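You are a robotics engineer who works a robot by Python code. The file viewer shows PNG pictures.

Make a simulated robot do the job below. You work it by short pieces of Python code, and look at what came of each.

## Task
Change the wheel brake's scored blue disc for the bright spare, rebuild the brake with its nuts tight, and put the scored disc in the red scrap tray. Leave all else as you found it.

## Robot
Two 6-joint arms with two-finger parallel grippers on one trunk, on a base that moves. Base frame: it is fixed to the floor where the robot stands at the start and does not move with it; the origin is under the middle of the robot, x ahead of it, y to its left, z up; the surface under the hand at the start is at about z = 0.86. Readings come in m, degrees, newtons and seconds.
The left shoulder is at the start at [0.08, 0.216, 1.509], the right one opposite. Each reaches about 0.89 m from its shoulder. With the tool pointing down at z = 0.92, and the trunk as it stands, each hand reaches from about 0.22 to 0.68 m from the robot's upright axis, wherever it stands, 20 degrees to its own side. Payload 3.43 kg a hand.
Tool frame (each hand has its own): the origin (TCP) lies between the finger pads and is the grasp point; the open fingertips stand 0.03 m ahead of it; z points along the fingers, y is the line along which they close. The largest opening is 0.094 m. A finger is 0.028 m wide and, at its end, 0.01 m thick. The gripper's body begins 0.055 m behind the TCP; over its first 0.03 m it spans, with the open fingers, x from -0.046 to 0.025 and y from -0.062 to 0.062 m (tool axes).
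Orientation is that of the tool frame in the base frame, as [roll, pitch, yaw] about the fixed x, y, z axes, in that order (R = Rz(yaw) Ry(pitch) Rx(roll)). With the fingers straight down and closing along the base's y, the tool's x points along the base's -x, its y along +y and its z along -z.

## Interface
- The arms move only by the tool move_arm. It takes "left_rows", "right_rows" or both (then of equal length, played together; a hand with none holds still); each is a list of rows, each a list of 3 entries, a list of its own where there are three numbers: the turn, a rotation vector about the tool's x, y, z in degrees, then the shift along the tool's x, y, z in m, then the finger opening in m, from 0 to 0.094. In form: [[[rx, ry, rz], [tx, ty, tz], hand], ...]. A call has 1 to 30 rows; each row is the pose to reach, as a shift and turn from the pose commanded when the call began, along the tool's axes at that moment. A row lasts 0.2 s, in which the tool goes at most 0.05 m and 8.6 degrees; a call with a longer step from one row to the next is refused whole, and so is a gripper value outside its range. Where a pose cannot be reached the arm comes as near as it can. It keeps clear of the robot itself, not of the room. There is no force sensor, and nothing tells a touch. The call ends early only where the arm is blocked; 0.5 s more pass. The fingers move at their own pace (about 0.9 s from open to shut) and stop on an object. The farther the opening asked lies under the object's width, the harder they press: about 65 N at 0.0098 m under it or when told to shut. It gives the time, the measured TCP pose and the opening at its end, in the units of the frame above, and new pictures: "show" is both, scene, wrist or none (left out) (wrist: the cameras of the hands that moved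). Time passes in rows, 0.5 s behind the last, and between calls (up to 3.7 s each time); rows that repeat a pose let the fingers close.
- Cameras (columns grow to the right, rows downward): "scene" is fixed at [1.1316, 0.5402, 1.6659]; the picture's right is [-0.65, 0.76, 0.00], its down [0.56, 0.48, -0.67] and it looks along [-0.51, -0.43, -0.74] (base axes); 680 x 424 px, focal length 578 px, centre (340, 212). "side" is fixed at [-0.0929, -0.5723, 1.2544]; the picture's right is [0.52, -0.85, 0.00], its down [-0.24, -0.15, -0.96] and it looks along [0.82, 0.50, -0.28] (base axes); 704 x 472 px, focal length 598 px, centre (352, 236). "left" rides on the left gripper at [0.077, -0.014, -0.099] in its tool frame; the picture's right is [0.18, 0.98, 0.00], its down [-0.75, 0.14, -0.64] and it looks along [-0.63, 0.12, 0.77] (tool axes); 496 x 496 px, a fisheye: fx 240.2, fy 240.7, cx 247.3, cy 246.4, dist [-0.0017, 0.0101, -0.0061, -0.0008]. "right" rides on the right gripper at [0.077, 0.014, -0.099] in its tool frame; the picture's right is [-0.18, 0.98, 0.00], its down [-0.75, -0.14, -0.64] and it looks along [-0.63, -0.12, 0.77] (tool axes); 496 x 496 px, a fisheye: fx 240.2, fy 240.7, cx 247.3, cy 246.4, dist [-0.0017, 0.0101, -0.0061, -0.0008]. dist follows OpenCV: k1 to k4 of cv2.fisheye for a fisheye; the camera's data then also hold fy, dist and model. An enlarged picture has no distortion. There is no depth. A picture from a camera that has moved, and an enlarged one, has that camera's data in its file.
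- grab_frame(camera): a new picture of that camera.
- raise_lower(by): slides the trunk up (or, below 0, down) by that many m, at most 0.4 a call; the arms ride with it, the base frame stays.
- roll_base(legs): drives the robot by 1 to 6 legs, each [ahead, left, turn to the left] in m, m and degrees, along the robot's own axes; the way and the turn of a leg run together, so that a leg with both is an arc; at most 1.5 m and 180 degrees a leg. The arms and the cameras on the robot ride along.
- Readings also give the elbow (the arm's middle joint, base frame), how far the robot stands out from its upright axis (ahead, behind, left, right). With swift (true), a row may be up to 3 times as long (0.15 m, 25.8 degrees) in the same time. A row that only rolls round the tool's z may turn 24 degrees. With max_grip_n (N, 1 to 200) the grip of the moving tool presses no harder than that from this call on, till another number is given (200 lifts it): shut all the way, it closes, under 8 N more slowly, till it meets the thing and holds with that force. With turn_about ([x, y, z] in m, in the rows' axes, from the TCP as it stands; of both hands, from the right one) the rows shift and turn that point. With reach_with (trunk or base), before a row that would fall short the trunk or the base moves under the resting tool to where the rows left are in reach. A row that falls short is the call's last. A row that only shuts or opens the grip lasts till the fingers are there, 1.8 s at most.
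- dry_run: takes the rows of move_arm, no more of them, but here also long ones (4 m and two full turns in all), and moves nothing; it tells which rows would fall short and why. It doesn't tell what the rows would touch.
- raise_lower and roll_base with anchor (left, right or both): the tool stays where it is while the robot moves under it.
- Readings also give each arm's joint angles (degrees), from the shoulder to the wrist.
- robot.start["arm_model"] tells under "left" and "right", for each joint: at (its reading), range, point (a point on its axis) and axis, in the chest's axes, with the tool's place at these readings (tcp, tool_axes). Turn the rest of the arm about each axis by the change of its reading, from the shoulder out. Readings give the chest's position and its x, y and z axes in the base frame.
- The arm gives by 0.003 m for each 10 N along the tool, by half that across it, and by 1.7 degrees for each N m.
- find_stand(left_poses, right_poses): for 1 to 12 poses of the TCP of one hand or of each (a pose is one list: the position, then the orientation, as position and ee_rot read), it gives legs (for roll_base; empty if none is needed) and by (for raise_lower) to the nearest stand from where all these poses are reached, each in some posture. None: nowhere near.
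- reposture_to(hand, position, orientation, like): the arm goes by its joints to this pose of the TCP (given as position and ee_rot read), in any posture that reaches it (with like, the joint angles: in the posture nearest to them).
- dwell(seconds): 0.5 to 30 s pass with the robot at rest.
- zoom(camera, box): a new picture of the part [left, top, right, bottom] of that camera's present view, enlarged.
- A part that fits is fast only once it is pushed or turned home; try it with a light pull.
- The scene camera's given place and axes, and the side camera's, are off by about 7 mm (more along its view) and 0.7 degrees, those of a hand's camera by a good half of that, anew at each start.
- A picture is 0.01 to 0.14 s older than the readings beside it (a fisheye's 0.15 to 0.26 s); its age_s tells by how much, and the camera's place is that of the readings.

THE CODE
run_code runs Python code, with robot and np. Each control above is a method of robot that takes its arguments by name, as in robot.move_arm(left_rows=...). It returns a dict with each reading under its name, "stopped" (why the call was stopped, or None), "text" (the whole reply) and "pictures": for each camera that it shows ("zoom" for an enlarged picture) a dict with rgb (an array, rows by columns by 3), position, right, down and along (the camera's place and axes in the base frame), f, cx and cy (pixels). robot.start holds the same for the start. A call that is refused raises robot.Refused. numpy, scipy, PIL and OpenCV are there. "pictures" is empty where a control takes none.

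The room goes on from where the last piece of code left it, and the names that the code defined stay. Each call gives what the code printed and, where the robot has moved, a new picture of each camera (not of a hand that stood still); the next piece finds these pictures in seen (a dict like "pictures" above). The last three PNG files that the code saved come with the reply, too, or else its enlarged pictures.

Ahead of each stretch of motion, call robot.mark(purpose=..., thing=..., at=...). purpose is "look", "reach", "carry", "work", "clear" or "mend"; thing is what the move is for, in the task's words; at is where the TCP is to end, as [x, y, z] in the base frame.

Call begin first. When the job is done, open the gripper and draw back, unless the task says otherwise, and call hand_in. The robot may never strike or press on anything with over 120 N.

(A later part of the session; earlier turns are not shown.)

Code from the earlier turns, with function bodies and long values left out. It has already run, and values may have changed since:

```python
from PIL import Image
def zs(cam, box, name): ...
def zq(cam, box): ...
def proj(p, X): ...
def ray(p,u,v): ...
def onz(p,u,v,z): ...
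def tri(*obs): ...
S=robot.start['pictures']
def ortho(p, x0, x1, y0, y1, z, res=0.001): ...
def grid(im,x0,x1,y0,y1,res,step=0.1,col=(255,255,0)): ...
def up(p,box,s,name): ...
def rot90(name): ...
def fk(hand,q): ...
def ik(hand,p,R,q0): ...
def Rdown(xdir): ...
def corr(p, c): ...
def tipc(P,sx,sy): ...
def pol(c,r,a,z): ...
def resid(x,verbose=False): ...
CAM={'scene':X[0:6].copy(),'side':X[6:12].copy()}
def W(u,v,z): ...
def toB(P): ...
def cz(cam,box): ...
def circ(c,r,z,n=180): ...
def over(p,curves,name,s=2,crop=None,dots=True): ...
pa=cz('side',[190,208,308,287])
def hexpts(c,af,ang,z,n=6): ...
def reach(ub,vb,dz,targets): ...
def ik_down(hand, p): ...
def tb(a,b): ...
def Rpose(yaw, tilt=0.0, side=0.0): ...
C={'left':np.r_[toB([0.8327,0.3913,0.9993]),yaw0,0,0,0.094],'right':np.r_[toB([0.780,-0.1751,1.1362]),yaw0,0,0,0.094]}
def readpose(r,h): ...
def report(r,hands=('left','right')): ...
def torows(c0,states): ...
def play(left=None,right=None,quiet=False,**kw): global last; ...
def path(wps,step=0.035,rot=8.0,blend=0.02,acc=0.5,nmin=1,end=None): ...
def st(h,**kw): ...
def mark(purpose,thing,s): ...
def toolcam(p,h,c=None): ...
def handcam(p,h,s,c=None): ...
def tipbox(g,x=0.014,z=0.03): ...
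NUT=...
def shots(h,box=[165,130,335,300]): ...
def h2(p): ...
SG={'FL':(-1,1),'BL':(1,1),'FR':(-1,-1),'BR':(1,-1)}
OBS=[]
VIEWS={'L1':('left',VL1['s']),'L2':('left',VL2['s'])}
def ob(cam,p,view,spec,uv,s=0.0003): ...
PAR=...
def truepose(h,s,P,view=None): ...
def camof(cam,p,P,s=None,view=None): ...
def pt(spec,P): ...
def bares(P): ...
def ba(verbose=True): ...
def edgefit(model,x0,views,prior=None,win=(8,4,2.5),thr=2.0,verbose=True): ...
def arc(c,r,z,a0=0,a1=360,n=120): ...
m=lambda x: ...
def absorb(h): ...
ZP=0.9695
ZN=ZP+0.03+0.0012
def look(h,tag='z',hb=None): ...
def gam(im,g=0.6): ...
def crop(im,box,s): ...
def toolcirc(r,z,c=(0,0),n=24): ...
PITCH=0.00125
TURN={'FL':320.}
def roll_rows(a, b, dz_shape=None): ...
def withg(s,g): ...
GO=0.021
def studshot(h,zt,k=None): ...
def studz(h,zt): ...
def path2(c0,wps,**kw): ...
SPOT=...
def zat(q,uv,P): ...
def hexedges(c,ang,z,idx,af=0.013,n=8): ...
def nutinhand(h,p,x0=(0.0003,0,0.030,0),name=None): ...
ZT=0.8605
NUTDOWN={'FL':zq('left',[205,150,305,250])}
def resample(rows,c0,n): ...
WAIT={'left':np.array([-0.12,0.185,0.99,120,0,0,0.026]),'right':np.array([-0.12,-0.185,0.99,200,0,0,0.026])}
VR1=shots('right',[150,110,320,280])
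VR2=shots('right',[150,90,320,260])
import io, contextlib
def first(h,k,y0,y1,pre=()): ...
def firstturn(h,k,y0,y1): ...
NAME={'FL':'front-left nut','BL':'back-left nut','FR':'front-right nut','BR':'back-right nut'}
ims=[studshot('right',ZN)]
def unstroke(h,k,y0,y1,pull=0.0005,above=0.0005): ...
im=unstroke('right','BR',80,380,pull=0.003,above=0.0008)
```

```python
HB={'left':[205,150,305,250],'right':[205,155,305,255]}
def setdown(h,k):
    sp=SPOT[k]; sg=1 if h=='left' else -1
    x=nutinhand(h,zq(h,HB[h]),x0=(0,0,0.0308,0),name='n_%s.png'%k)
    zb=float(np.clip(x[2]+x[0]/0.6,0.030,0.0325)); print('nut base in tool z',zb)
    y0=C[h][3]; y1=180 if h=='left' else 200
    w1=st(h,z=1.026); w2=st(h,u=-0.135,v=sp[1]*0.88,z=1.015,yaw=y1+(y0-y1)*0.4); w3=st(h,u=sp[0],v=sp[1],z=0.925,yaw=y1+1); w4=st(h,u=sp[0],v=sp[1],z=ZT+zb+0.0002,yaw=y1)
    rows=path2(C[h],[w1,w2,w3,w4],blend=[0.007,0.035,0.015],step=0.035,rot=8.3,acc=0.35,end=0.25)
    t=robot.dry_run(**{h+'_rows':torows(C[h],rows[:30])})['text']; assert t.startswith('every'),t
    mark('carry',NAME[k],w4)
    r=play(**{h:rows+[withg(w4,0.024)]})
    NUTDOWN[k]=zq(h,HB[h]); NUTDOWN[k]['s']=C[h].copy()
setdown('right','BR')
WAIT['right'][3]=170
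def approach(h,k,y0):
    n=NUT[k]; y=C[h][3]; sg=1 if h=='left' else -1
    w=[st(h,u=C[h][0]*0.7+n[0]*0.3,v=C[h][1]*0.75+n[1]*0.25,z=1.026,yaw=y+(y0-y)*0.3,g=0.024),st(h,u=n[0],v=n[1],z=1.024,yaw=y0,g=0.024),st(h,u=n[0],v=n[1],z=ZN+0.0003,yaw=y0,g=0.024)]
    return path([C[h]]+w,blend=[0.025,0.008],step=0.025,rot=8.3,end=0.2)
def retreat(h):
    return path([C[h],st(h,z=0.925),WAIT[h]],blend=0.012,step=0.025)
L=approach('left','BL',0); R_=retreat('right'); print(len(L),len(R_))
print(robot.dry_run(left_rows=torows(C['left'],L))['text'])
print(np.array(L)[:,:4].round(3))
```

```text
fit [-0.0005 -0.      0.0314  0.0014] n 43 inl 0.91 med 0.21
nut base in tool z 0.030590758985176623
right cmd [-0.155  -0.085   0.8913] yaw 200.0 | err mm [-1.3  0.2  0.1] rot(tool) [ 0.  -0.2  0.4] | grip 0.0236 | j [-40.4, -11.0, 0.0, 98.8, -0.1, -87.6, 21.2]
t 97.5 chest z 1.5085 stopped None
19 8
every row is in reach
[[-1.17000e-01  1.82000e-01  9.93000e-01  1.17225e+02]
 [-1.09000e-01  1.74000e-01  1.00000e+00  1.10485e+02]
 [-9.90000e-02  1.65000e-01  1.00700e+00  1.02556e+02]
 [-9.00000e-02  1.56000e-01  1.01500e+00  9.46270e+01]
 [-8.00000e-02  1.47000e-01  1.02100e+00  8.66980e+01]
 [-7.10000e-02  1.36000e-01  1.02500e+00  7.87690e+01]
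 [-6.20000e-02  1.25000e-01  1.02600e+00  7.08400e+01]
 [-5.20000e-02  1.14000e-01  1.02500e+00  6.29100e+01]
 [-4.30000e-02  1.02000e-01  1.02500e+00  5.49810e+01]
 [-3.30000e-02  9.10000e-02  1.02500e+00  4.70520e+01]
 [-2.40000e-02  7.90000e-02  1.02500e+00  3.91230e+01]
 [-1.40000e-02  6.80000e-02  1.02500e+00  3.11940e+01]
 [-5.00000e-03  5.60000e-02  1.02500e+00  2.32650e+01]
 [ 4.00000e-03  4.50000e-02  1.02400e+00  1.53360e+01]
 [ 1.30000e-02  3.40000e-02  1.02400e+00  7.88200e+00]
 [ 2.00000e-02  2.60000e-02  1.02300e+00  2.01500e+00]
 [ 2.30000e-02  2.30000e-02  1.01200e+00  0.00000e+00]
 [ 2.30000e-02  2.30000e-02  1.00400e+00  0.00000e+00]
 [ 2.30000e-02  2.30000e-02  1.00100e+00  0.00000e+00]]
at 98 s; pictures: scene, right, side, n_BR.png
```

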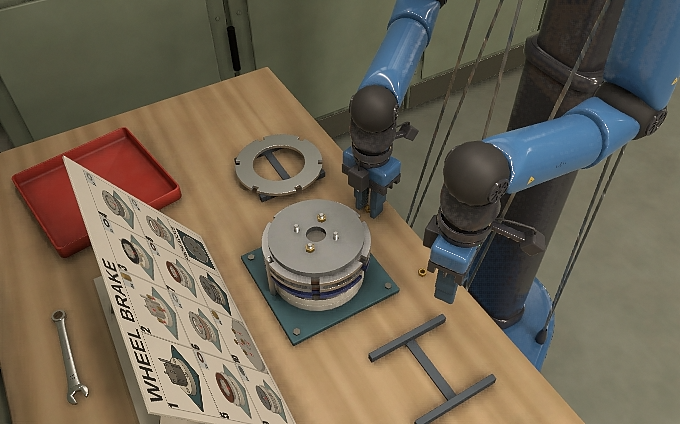

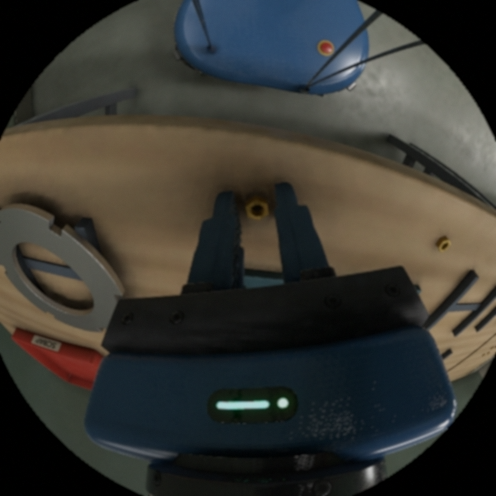

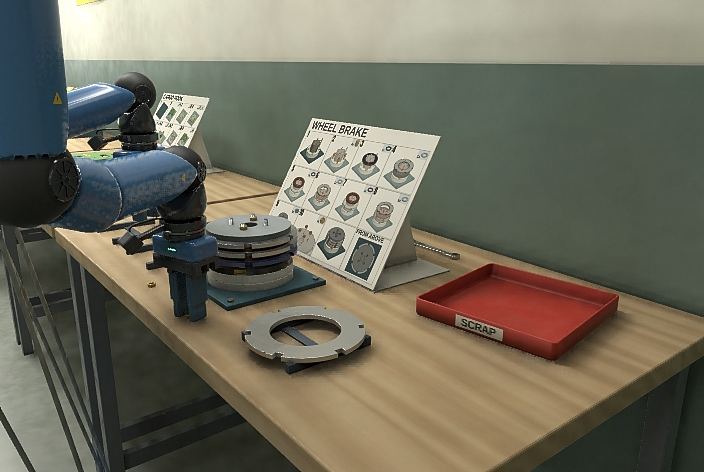

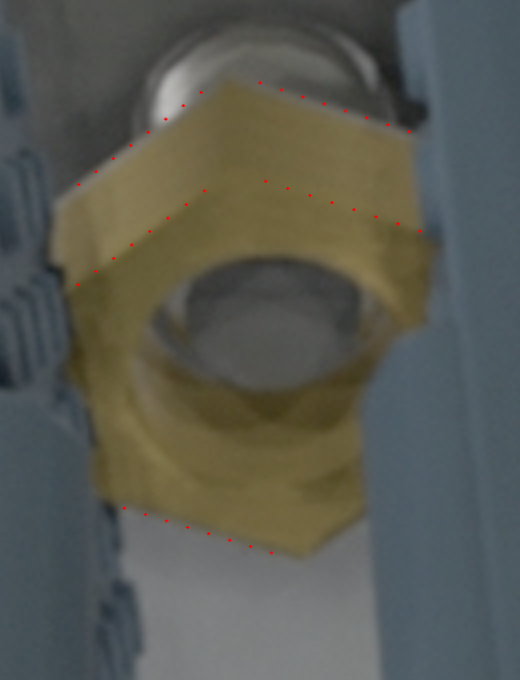

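```python
def approach(h,k,y0):
    n=NUT[k]; y=C[h][3]
    w=[st(h,u=C[h][0]*0.7+n[0]*0.3,v=C[h][1]*0.75+n[1]*0.25,z=1.028,yaw=y+(y0-y)*0.3,g=0.024),st(h,u=n[0],v=n[1],z=1.022,yaw=y0,g=0.024)]
    A=path([C[h]]+w,blend=0.025,step=0.025,rot=8.3,end=0.45)
    g=st(h,u=n[0],v=n[1],z=ZN+0.0003,yaw=y0,g=0.024)
    return A+path([A[-1],g],step=0.01,acc=0.7,end=0.4)
def takeoff(h,k,y0,ya,y1,other=None):
    A=approach(h,k,y0); o='right' if h=='left' else 'left'
    mark('reach',NAME[k],A[-1])
    kw={h:A+[withg(A[-1],0.002)]}
    if other is not None: kw[o]=other
    r=play(**kw); assert 0.0105<r[h+'_grip_width']<0.0128
    ims=[studshot(h,ZN),firstturn(h,k,y0,y1)]
    for i in range(3): ims.append(unstroke(h,k,ya,y1))
    ims.append(unstroke(h,k,ya,y1,pull=0.003,above=0.0008))
    Image.fromarray(np.hstack(ims)).resize((1560,340)).save('z1.png')
takeoff('left','BL',0,20,320,other=retreat('right'))
```

```text
left cmd [0.0226 0.0226 1.001 ] yaw 0.0 | err mm [-0.4 -1.1 -1. ] rot(tool) [-0.1  0.1  0.1] | grip 0.0120 | j [-19.7, 10.7, 0.0, 94.4, 0.0, -105.0, -160.7]
right cmd [-0.12  -0.185  0.99 ] yaw 170.0 | err mm [-1.6  0.7 -0.4] rot(tool) [0.2 0.  0.3] | grip 0.0255 | j [-18.6, -14.0, 0.0, 119.1, -0.2, -105.1, 29.3]
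t 102.8 chest z 1.5082 stopped None
left cmd [0.0226 0.0226 1.0018] yaw 320.0 | err mm [ 1.  -0.3  0.9] rot(tool) [-0.1 -0.   0.4] | grip 0.0122 | j [-19.7, 10.9, 0.0, 94.4, 0.0, -105.3, 159.0]
t 106.2 chest z 1.5082 stopped None
left cmd [0.0226 0.0226 1.0027] yaw 320.0 | err mm [0.1 0.8 0.4] rot(tool) [ 0.  -0.3  0.3] | grip 0.0122 | j [-19.7, 10.8, 0.0, 94.6, 0.0, -105.6, 159.0]
t 114.0 chest z 1.5082 stopped None
BL turned 620.0 rise mm 2.15
left cmd [0.0226 0.0226 1.0037] yaw 320.0 | err mm [0.9 0.1 1.7] rot(tool) [-0.1  0.4 -0. ] | grip 0.0122 | j [-19.6, 10.8, 0.0, 95.0, 0.3, -105.5, 159.2]
t 121.5 chest z 1.5082 stopped None
BL turned 920.0 rise mm 3.19
left cmd [0.0226 0.0226 1.0047] yaw 320.0 | err mm [-1.3 -0.4  2.2] rot(tool) [-0.2  0.3  0.1] | grip 0.0122 | j [-19.5, 10.9, 0.0, 95.1, 0.3, -105.7, 159.1]
t 129.4 chest z 1.5078 stopped None
BL turned 1220.0 rise mm 4.24
left cmd [0.0226 0.0226 1.0086] yaw 320.0 | err mm [ 0.8 -1.  -0.4] rot(tool) [ 0.2 -0.1  0.1] | grip 0.0122 | j [-19.8, 10.9, 0.0, 95.6, -0.2, -106.6, 159.2]
t 137.0 chest z 1.5085 stopped None
BL turned 1520.0 rise mm 5.28
at 137 s; pictures: scene, right, left, side, z1.png
```

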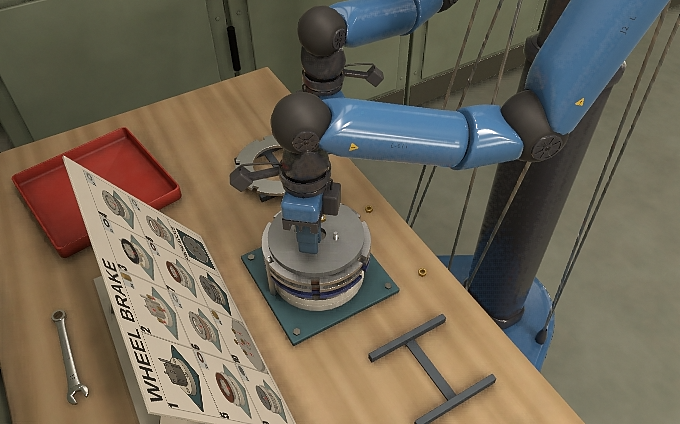

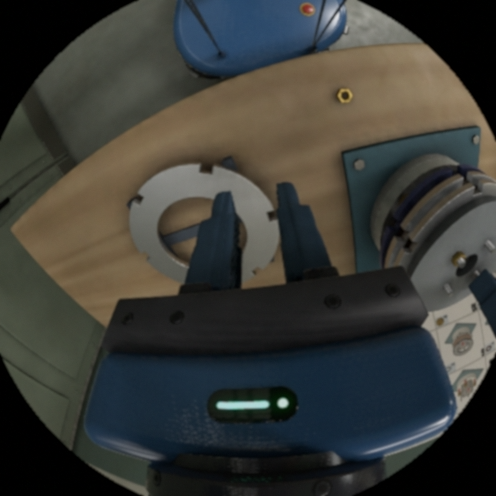

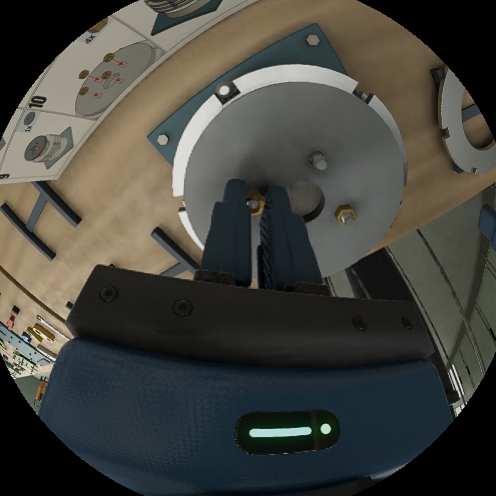

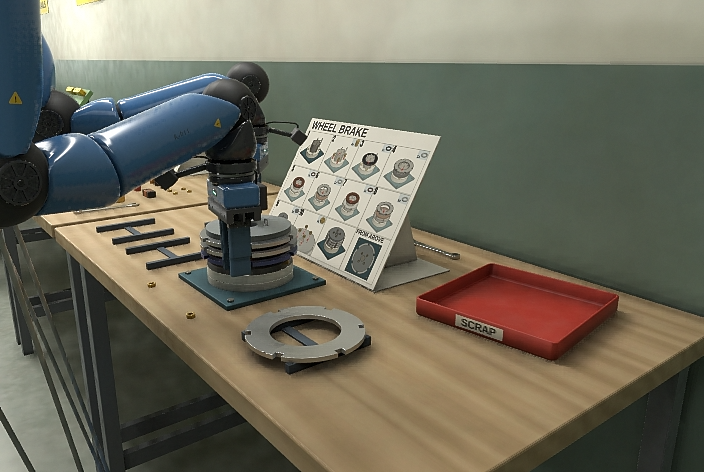

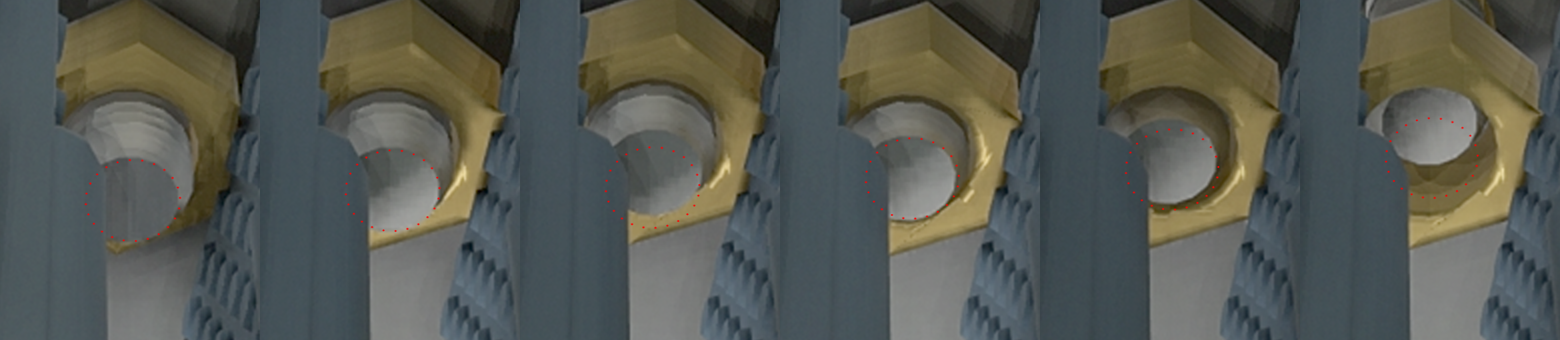

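```python
setdown('left','BL')
WAIT['left']=np.array([-0.10,0.2,0.99,120,0,0,0.04])
takeoff('right','FR',60,80,380,other=retreat('left'))
```

```text
fit [-0.0004 -0.0002  0.0329  0.0047] n 42 inl 0.81 med 0.16
nut base in tool z 0.03234336344855819
left cmd [-0.155  0.125  0.893] yaw 180.0 | err mm [0.7 1.6 0.8] rot(tool) [-0.1  0.1  0.1] | grip 0.0237 | j [-9.4, -20.3, 0.0, 106.8, -0.1, -86.6, 8.9]
t 142.0 chest z 1.5085 stopped None
left cmd [-0.1   0.2   0.99] yaw 120.0 | err mm [1.1 1.5 0.3] rot(tool) [-0.  -0.   0.2] | grip 0.0399 | j [7.9, -11.9, 0.0, 117.4, 0.0, -105.4, -68.5]
right cmd [-0.0226 -0.0226  1.001 ] yaw 60.0 | err mm [ 0.4 -0.6  0.3] rot(tool) [ 0.1 -0.1  0.3] | grip 0.0120 | j [-35.0, 11.9, 0.0, 92.7, 0.0, -104.7, 155.6]
t 147.2 chest z 1.5085 stopped None
right cmd [-0.0226 -0.0226  1.0018] yaw 380.0 | err mm [-0.1 -0.3 -1. ] rot(tool) [-0.1  0.2  0.3] | grip 0.0117 | j [-35.1, 11.7, 0.0, 93.2, -0.2, -104.6, -164.3]
t 150.6 chest z 1.5085 stopped None
right cmd [-0.0226 -0.0226  1.0027] yaw 380.0 | err mm [ 0.2 -0.2 -1.4] rot(tool) [-0.1  0.1  0.2] | grip 0.0117 | j [-35.0, 11.9, 0.0, 93.0, -0.2, -104.8, -164.5]
t 158.4 chest z 1.5086 stopped None
FR turned 620.0 rise mm 2.15
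right cmd [-0.0226 -0.0226  1.0037] yaw 380.0 | err mm [ 0.6 -0.1 -0.7] rot(tool) [-0.1  0.4  0.1] | grip 0.0117 | j [-35.1, 11.8, 0.0, 93.3, -0.2, -104.7, -164.4]
t 165.8 chest z 1.508 stopped None
FR turned 920.0 rise mm 3.19
right cmd [-0.0226 -0.0226  1.0047] yaw 380.0 | err mm [ 0.1 -0.3 -0.4] rot(tool) [-0.   0.4  0.3] | grip 0.0117 | j [-35.1, 11.8, 0.0, 93.6, -0.3, -105.2, -164.3]
t 173.2 chest z 1.508 stopped None
FR turned 1220.0 rise mm 4.24
right cmd [-0.0226 -0.0226  1.0086] yaw 380.0 | err mm [-0.9  0.9  0.3] rot(tool) [ 0.   0.1 -0. ] | grip 0.0117 | j [-35.1, 12.1, 0.0, 94.0, -0.2, -105.9, -164.5]
t 180.8 chest z 1.5083 stopped None
FR turned 1520.0 rise mm 5.28
at 181 s; pictures: scene, right, left, side, n_BL.png, z1.png
```

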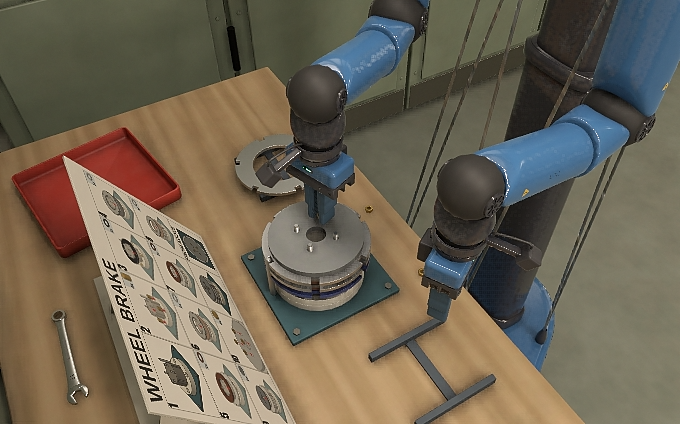

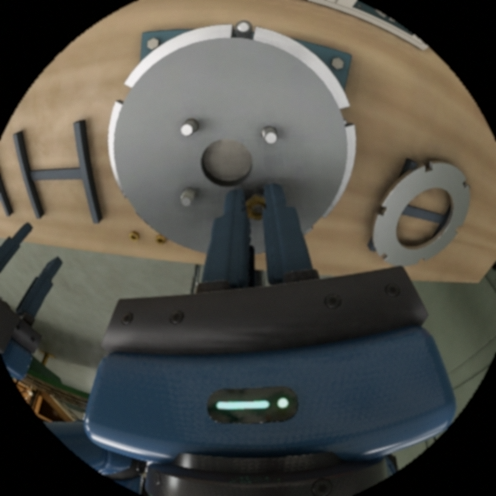

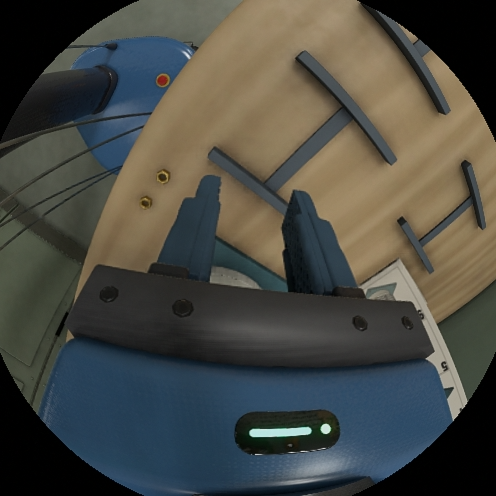

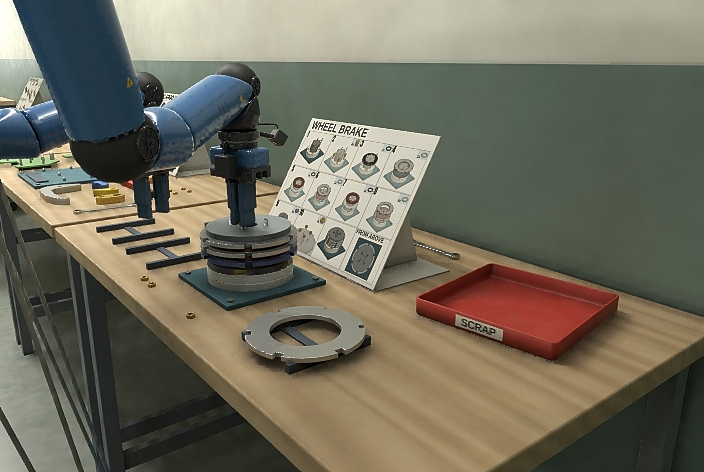

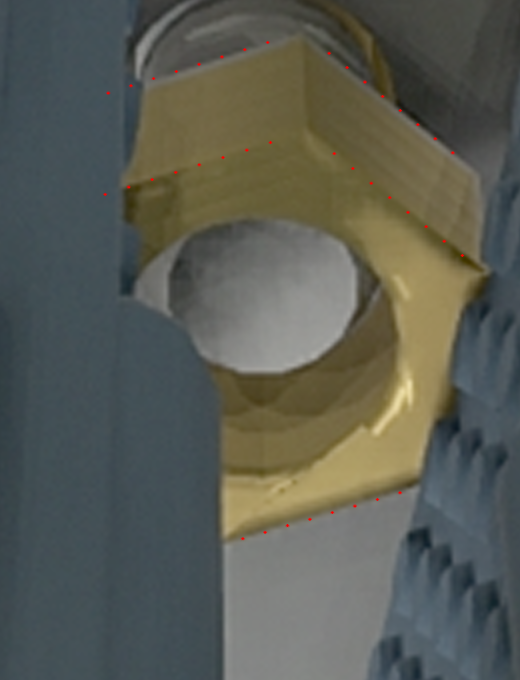

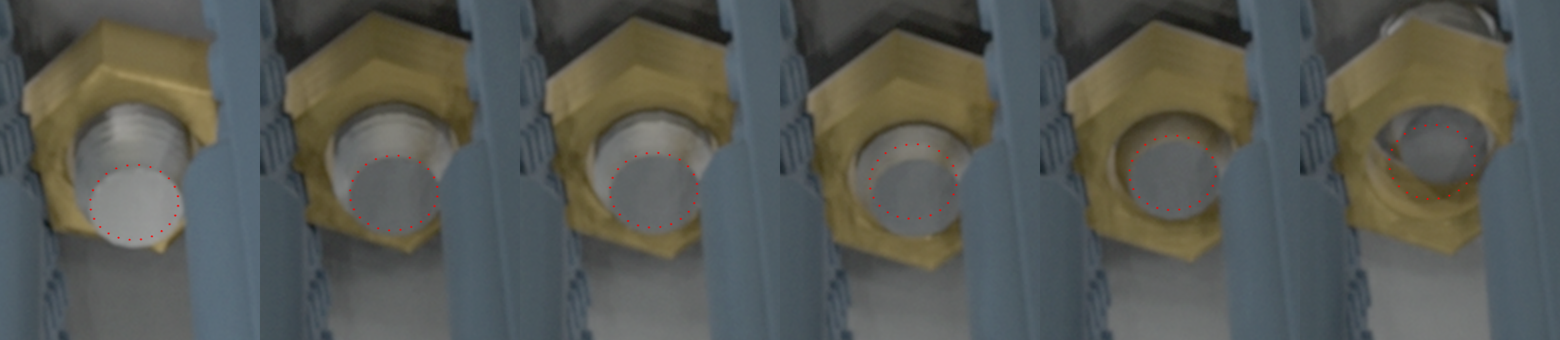

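```python
setdown('right','FR')
def hc(h,box): return camof(h,zq(h,box),PAR,C[h])
vl=hc('left',[190,30,410,250]); vs=cz('scene',[355,305,505,424])
def seg(a,b,n=15):
    a=W(*a); b=W(*b); P=np.array([a+(b-a)*t for t in np.linspace(0.08,0.92,n)]); return np.stack([P,P+(b-a)*0.01],1)
def rackm(x,z=0.8745):
    out=[]; c,s=np.cos(x[2]),np.sin(x[2])
    T=lambda a,b:(x[0]+c*a-s*b,x[1]+s*a+c*b,z)
    for v0 in (-0.06,0.06):
        for e in (-0.005,0.005): out.append(seg(T(-0.07,v0+e),T(0.07,v0+e)))
        for e in (-0.07,0.07): out.append(seg(T(e,v0-0.004),T(e,v0+0.004),4))
    return np.vstack(out)
x=edgefit(lambda x:[rackm(x)]*2,[-0.0595,0.2405,0],[vl,vs],win=(6,4,2))
Image.fromarray(over(vl,[rackm(x)[:,0]],None,s=2)).save('z1.png'); RACK=x[:2].copy()
pa2=corr(VR1['side'],np.zeros(6)); 
raw=dict(pa); raw.update({k:S['side'][k] for k in ('position','right','down','along')}); pa2=corr(raw,CAM['side'])
def frontarc(r,z): return np.vstack([arc((0,0),r,z,a0,a1,20) for a0,a1 in ((187,233),(247,293))])
for nm,z0 in (('R8',0.9575),('R6',0.9415),('blue',0.9255)):
    print(nm,end=' '); edgefit(lambda x:[np.vstack([frontarc(0.0867,x[0]),frontarc(0.0867,x[1])])],[z0,z0-0.007],[pa2],win=(4,2))
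print('plate',end=' '); edgefit(lambda x:[np.vstack([frontarc(0.076,x[0]),frontarc(0.076,x[1])])],[0.9695,0.9595],[pa2],win=(4,2))
```

```text
fit [-0.0009  0.      0.0326  0.0034] n 41 inl 0.85 med 0.19
nut base in tool z 0.031090007119978034
right cmd [-0.155  -0.125   0.8918] yaw 200.0 | err mm [0.8 0.3 0.8] rot(tool) [-0.   0.1  0.1] | grip 0.0238 | j [-33.5, -14.4, 0.0, 101.8, 0.0, -87.4, 14.0]
t 186.6 chest z 1.5083 stopped None
fit [-0.0601  0.241   0.0008] n 110 inl 0.65 med 0.46
R8 fit [0.9575 0.951 ] n 80 inl 1.0 med 0.19
R6 fit [0.942 0.935] n 80 inl 0.98 med 0.2
blue fit [0.9259 0.919 ] n 79 inl 0.94 med 0.21
plate fit [0.9696 0.9596] n 80 inl 1.0 med 0.24
at 187 s; pictures: scene, right, side, n_FR.png, z1.png
```

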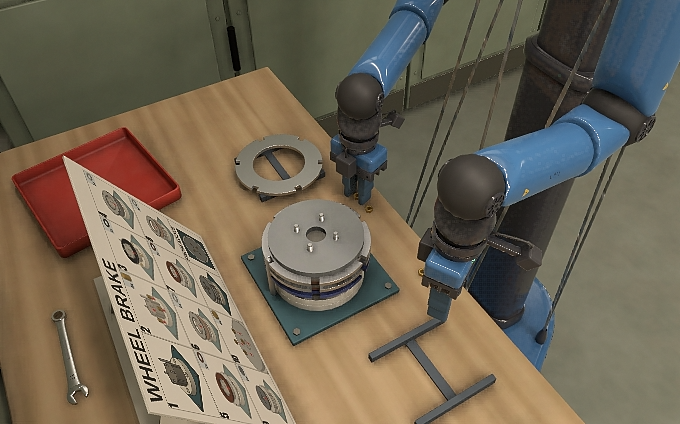

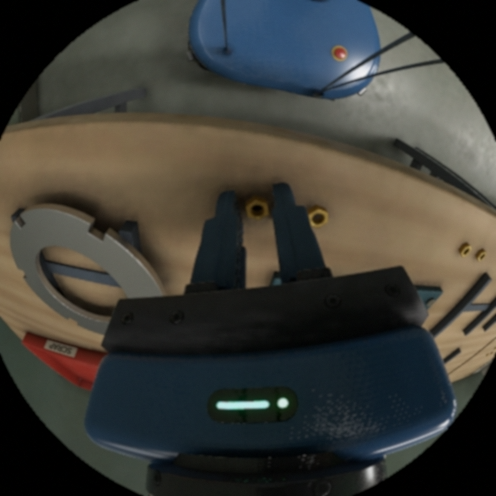

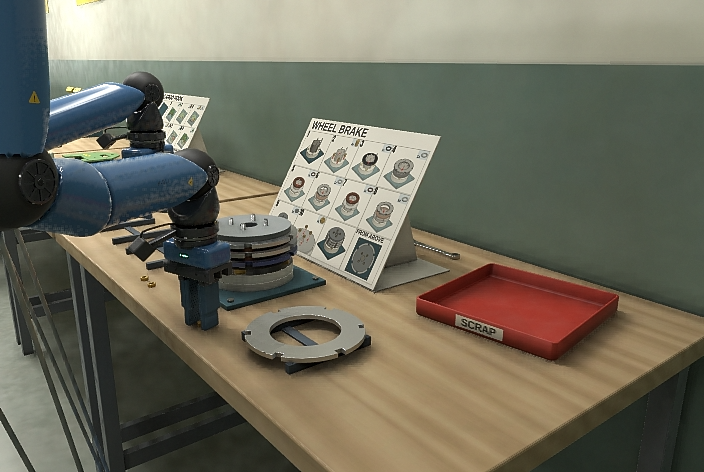

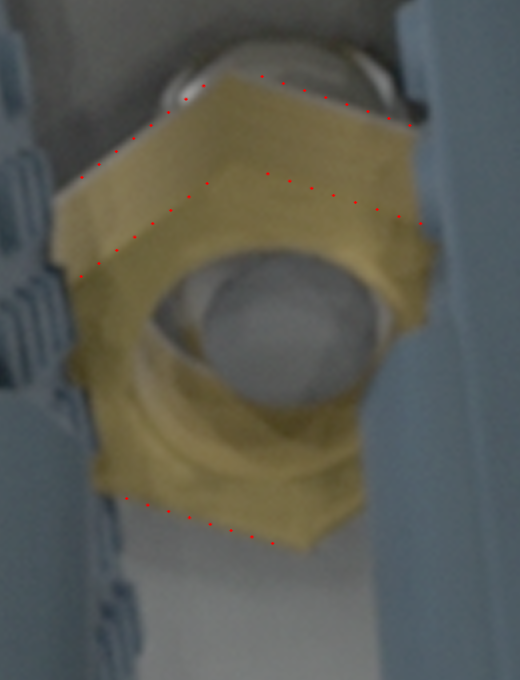

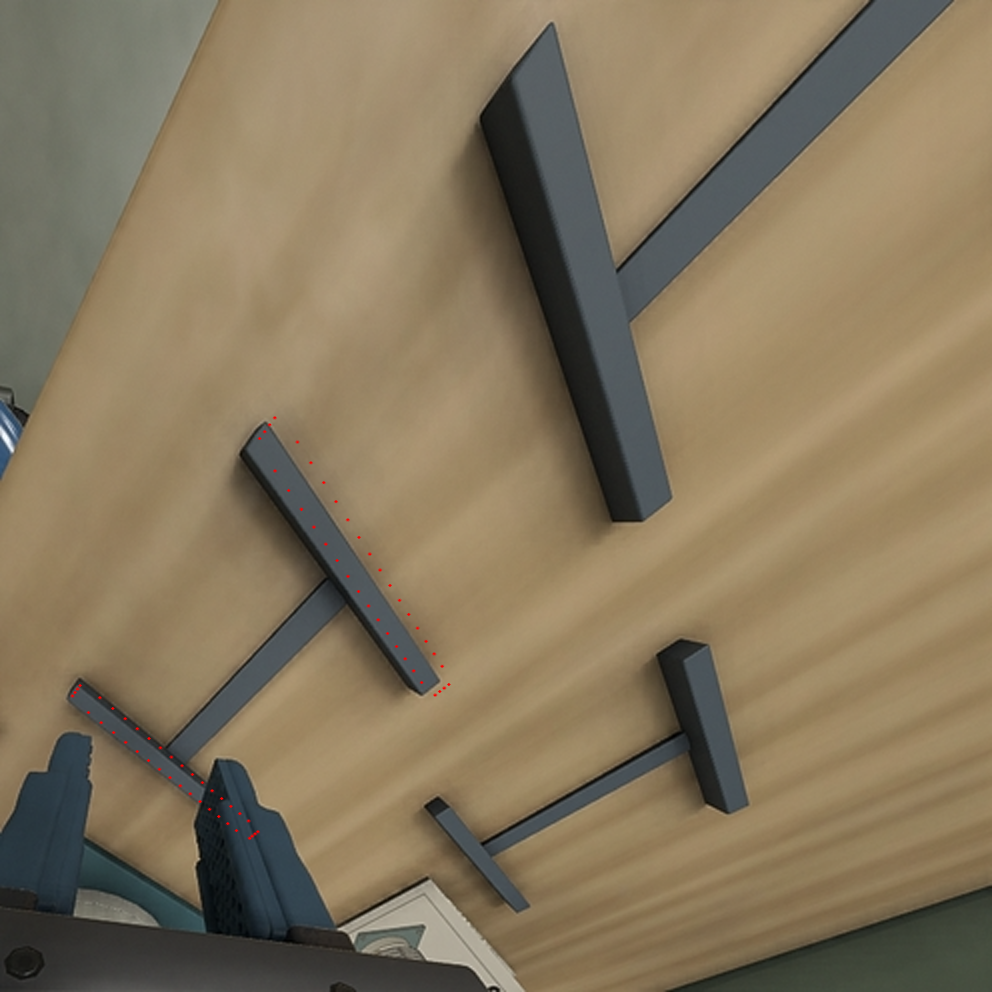

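```python
RACK=np.array([-0.060,0.240]); TILT=2.0; GC=0.056
RR=0.0867; RS=0.076
def rho(R): return np.sqrt(R*R-(GC/2+0.0005)**2)
HOFF={'left':np.zeros(3),'right':np.zeros(3)}
def pair(cu,cv,zt,rh,ang=0.,tilt=None,g=None):
    t=TILT if tilt is None else tilt; out=[]
    d=rh+0.014*np.cos(np.radians(t))+0.03*np.sin(np.radians(t)); z=zt+0.03*np.cos(np.radians(t))-0.014*np.sin(np.radians(t))
    for h,y in (('left',90+ang),('right',270+ang)):
        a=np.radians(y); out.append(np.r_[np.array([cu+d*np.cos(a),cv+d*np.sin(a),z])+HOFF[h],y,t,0,GC if g is None else g])
    return np.concatenate(out)
def both(): return np.r_[C['left'],C['right']]
def play2(rows,dry=True,**kw):
    rows=np.array(rows)
    if dry:
        idx=np.unique(np.linspace(0,len(rows)-1,min(30,len(rows))).round().astype(int))
        t=robot.dry_run(left_rows=torows(C['left'],rows[idx,:7]),right_rows=torows(C['right'],rows[idx,7:]))['text']
        assert t.startswith('every'),t
    return play(left=list(rows[:,:7]),right=list(rows[:,7:]),**kw)
def mark2(purpose,thing,P): mark(purpose,thing,P[7:])
goal=pair(0,0,0.960,rho(RS)+0.005); hov=pair(0,0,0.978,rho(RS)+0.009)
w1=np.r_[C['left'],st('right',z=0.93)]; w1[:7]=C['left']+(hov[:7]-C['left'])*0.1
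w2=np.r_[C['left']+(hov[:7]-C['left'])*0.55, [-0.085,-0.14,1.005,240,1,0,GC]]; w2[2]=1.008
rows=path2(both(),[w1,w2,hov,goal],blend=[0.012,0.03,0.01],step=0.025,rot=8,end=0.25)
print(len(rows))
mark2('reach','back plate',goal)
r=play2(rows)
def look2(name='z1.png',c=(0,0,0.96)):
    P=W(*c); out={}
    a=proj(corr(S['side'],CAM['side']),P)[0]; out['side']=cz('side',[a[0]-70,a[1]-50,a[0]+70,a[1]+44])
    a=proj(corr(S['scene'],CAM['scene']),P)[0]; out['scene']=cz('scene',[a[0]-80,a[1]-50,a[0]+80,a[1]+50])
    out['left']=hc('left',[165,130,365,330]); out['right']=hc('right',[140,130,340,330])
    im=np.zeros((992,1200,3),np.uint8); im[:496,:496]=out['left']['rgb']; im[496:,:496]=out['right']['rgb']; im[:472,496:]=out['side']['rgb']; im[496:920,496:1176]=out['scene']['rgb']
    Image.fromarray(gam(im,0.85)).save(name); out['C']=both(); return out
LK=look2()
```

```text
15
left cmd [0.     0.0905 0.9895] yaw 90.0 | err mm [-0.2 -0.6  2. ] rot(tool) [0.1 0.1 0.1] | grip 0.0561 | j [-10.1, 4.3, 0.0, 100.7, 2.0, -104.7, -80.1]
right cmd [-0.     -0.0905  0.9895] yaw 270.0 | err mm [0.1 1.7 0.8] rot(tool) [ 0.2 -0.3  0.3] | grip 0.0556 | j [-24.5, 8.7, 0.0, 94.9, 2.0, -102.5, -64.3]
t 190.4 chest z 1.5083 stopped None
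at 190 s; pictures: scene, right, left, side, z1.png
```

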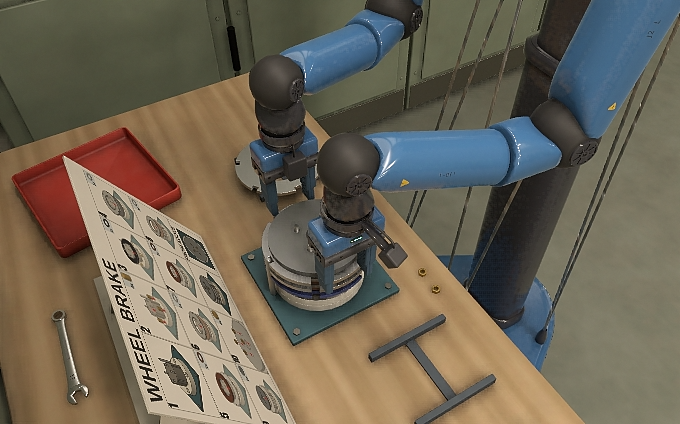

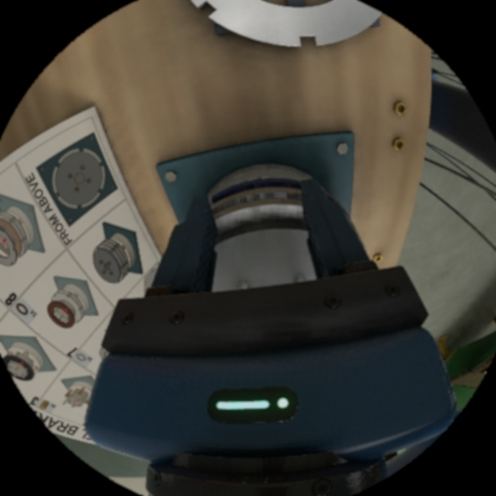

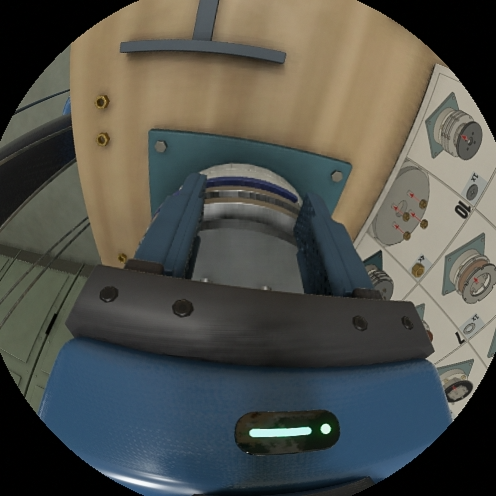

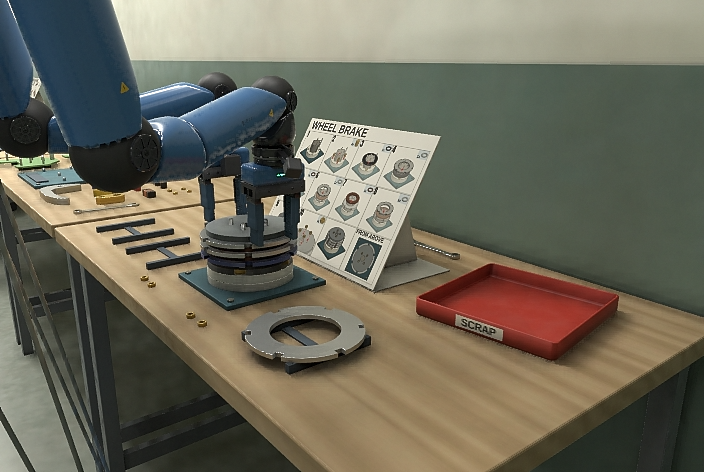

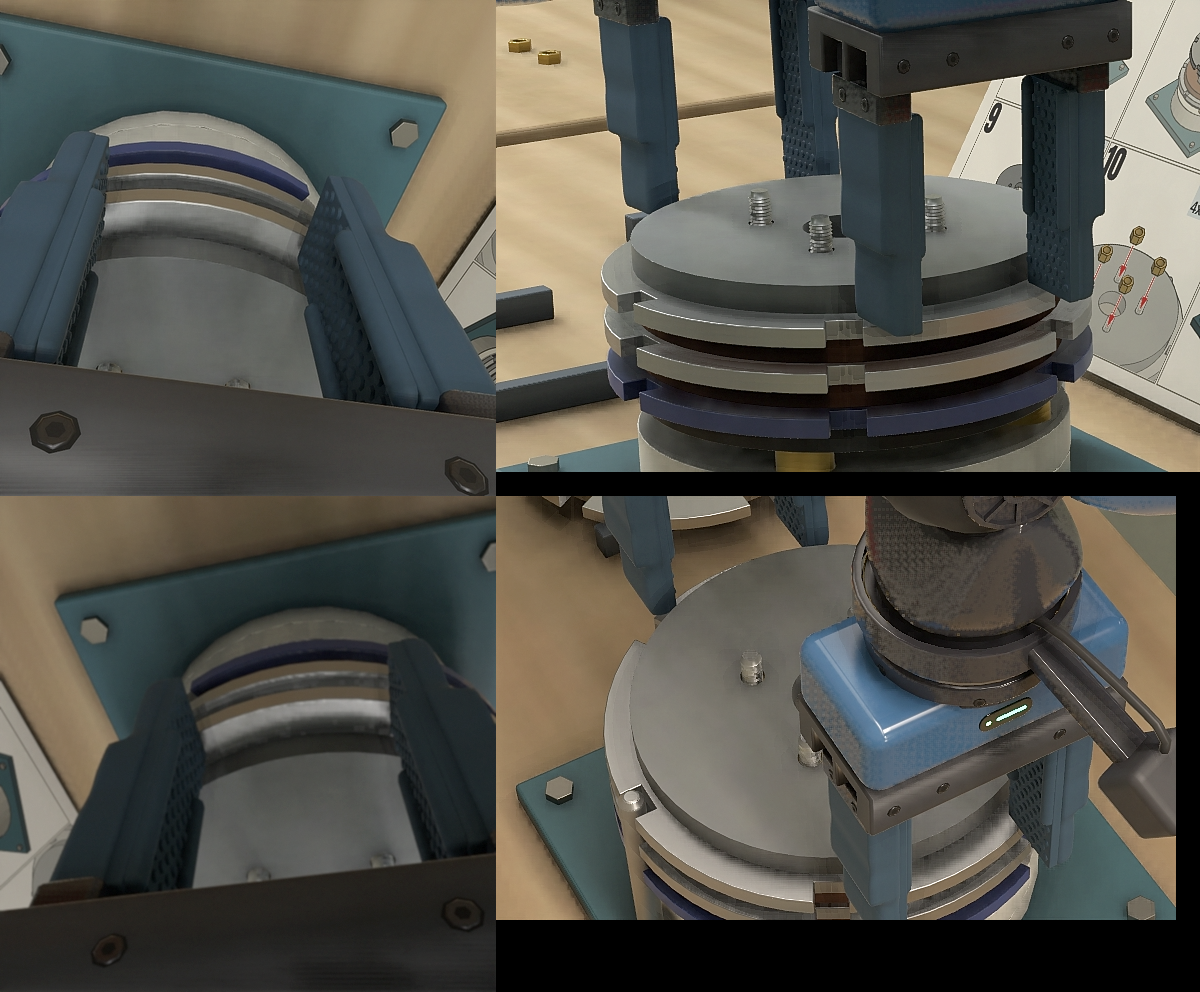

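```python
def fingers(s,off=np.zeros(3)):
    R=Rpose(*s[3:6]); out=[]
    for sy in (-1,1):
        y=sy*(s[6]/2+0.001); y2=sy*(s[6]/2+0.0095); x=0.0135
        P=np.array([[x,y,0.03],[-x,y,0.03],[-x,y2,0.03],[x,y2,0.03],[x,y,0.03]])
        Q=np.vstack([np.linspace(a,b,10,endpoint=False) for a,b in zip(P[:-1],P[1:])]+[np.linspace([sx,y,0.03],[sx,y,0.015],6) for sx in (-x,x)])
        out.append(np.array([W(*(s[:3]+off+R@q)) for q in Q]))
    return np.vstack(out)
cur=[fingers(C['left']),fingers(C['right'])]
over(LK['side'],cur,'z1.png',s=2,crop=[90,130,650,370]); over(LK['scene'],cur,'z2.png',s=2,crop=[100,0,620,424]);
ims=[]
for h in ('left','right'):
    ims.append(over(LK[h],[arc((0,0),RS,0.9695)[:,0],arc((0,0),RR,0.9577)[:,0],arc((0,0),RR,0.919)[:,0],np.array([pt(('bolt',k),PAR) for k in SG]+[pt(('stud',k),PAR) for k in SG])],None,s=2,crop=[0,80,496,420]))
Image.fromarray(np.hstack(ims)).save('z3.png')
```

```text
at 190 s; pictures: z1.png, z2.png, z3.png
```

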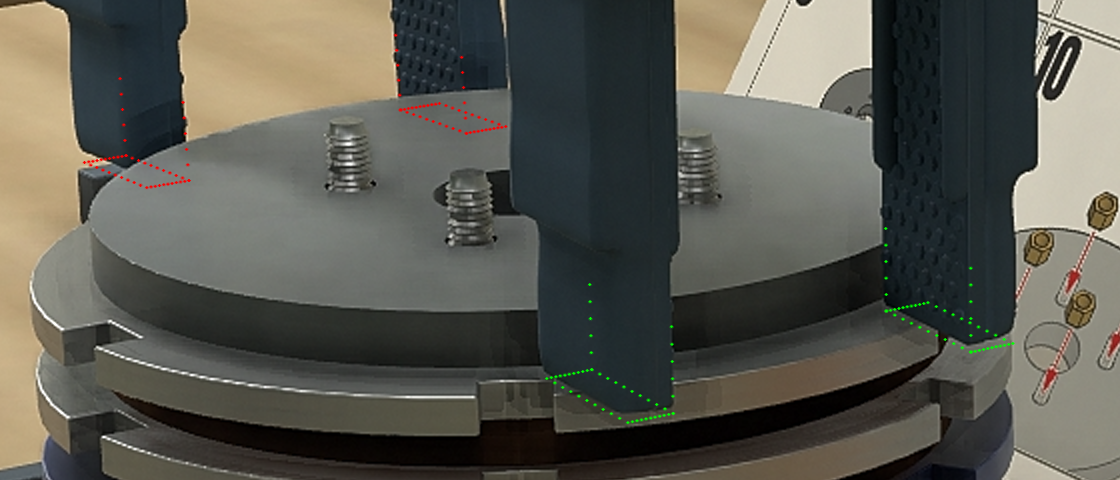

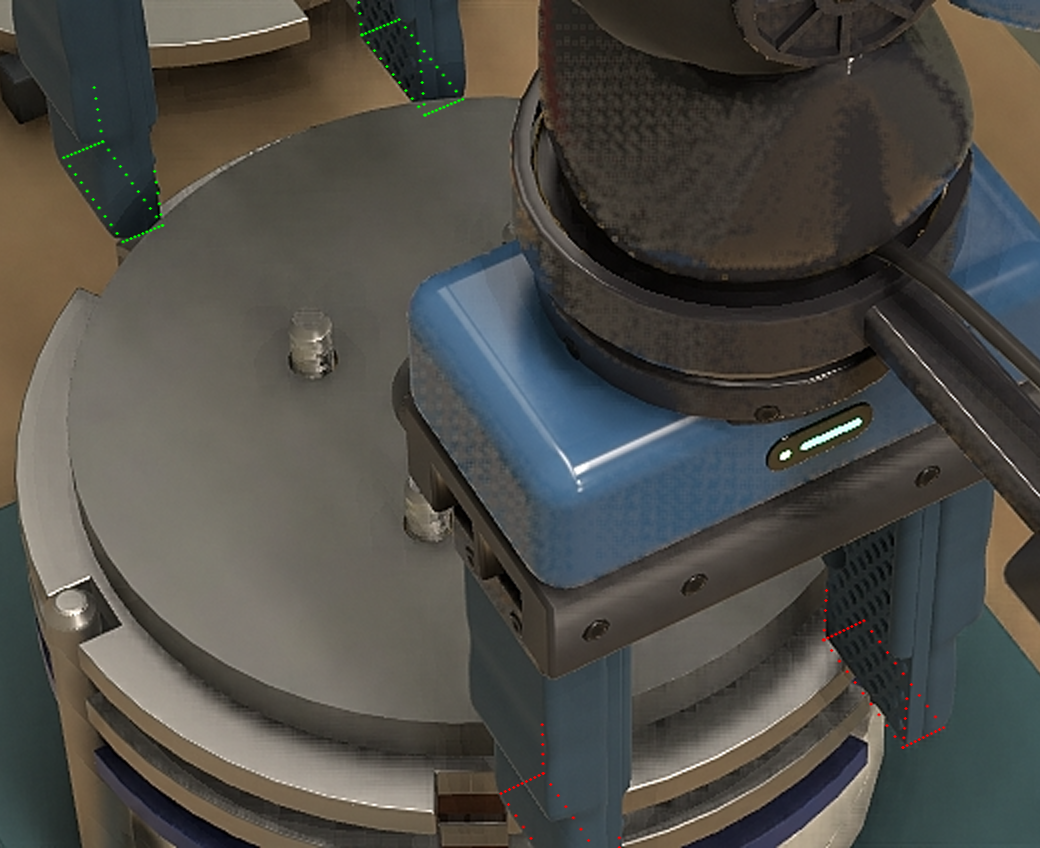

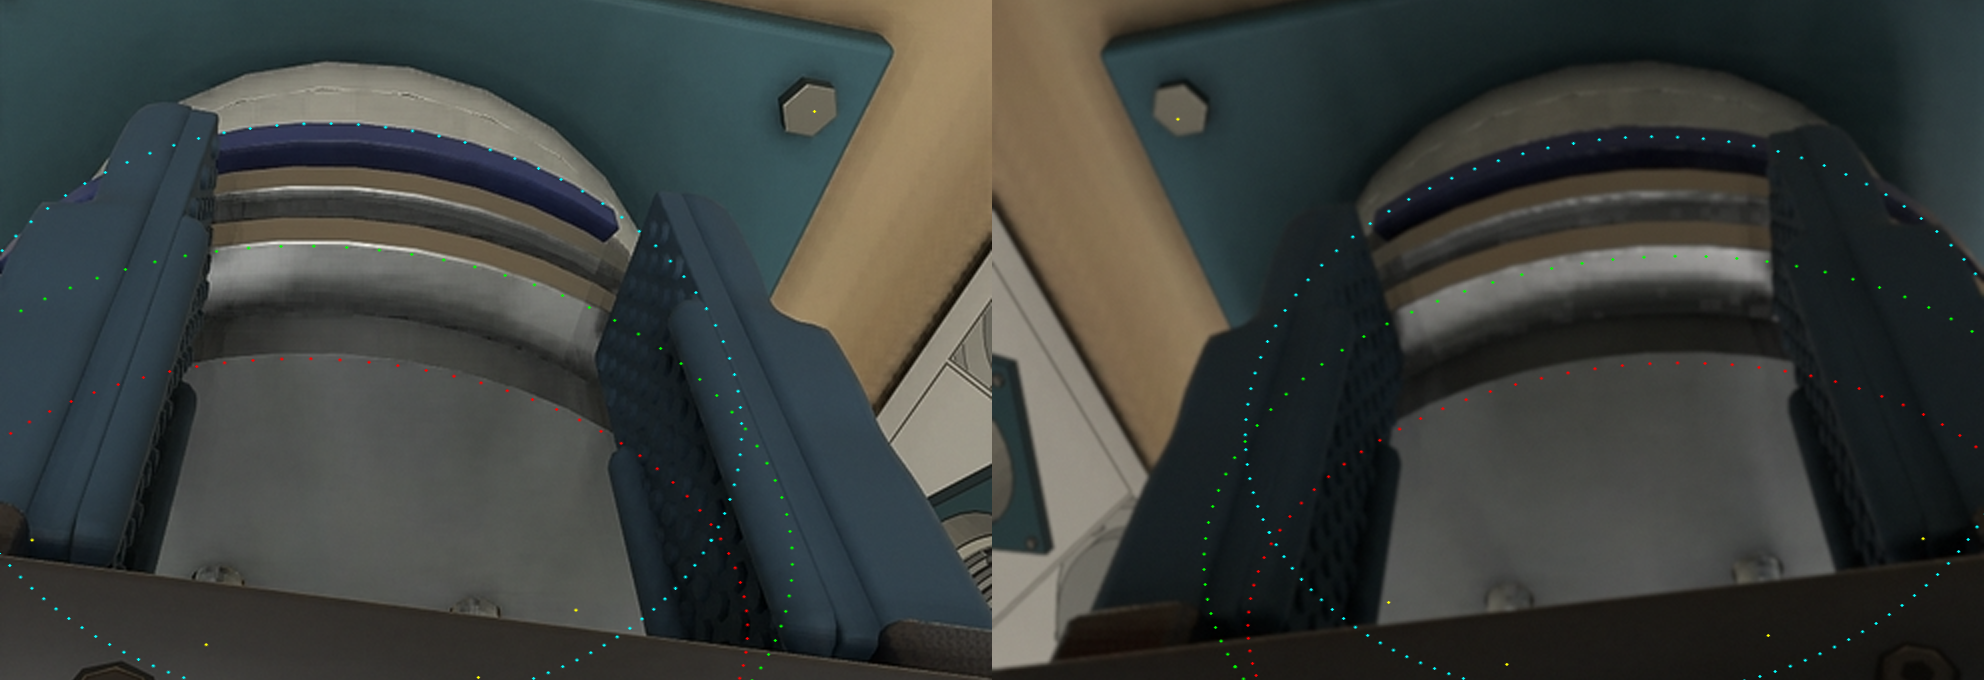

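```python
SQ=0.0045
g1=pair(0,0,0.9592,rho(RS)-SQ)
r=play2(path([both(),g1],step=0.004))
mark2('carry','back plate',pair(RACK[0],RACK[1],0.875,rho(RS)-SQ))
g2=pair(0,0,0.972,rho(RS)-SQ)
r=play2(path2(both(),[g2],step=0.006))
LK=look2()
```

```text
left cmd [0.     0.081  0.9887] yaw 90.0 | err mm [0.3 4.1 1.7] rot(tool) [0.1 0.7 0.1] | grip 0.0561 | j [-11.2, 4.6, 0.0, 100.2, 1.4, -104.7, -79.0]
right cmd [-0.     -0.081   0.9887] yaw 270.0 | err mm [ 0.1 -3.8  0.1] rot(tool) [0.1 0.5 0.3] | grip 0.0559 | j [-25.5, 9.2, 0.0, 94.2, 1.3, -102.7, -63.5]
t 191.3 chest z 1.5081 stopped None
left cmd [0.     0.081  1.0015] yaw 90.0 | err mm [-0.2  4.6 -0.9] rot(tool) [0.4 1.  0.3] | grip 0.0560 | j [-11.4, 4.8, 0.0, 101.8, 1.1, -106.7, -79.0]
right cmd [-0.     -0.081   1.0015] yaw 270.0 | err mm [-2.  -4.2 -2.9] rot(tool) [-0.1  1.2  0.5] | grip 0.0559 | j [-25.8, 9.4, 0.0, 95.7, 0.9, -104.8, -63.1]
t 192.4 chest z 1.5081 stopped None
at 192 s; pictures: scene, right, left, side, z1.png
```

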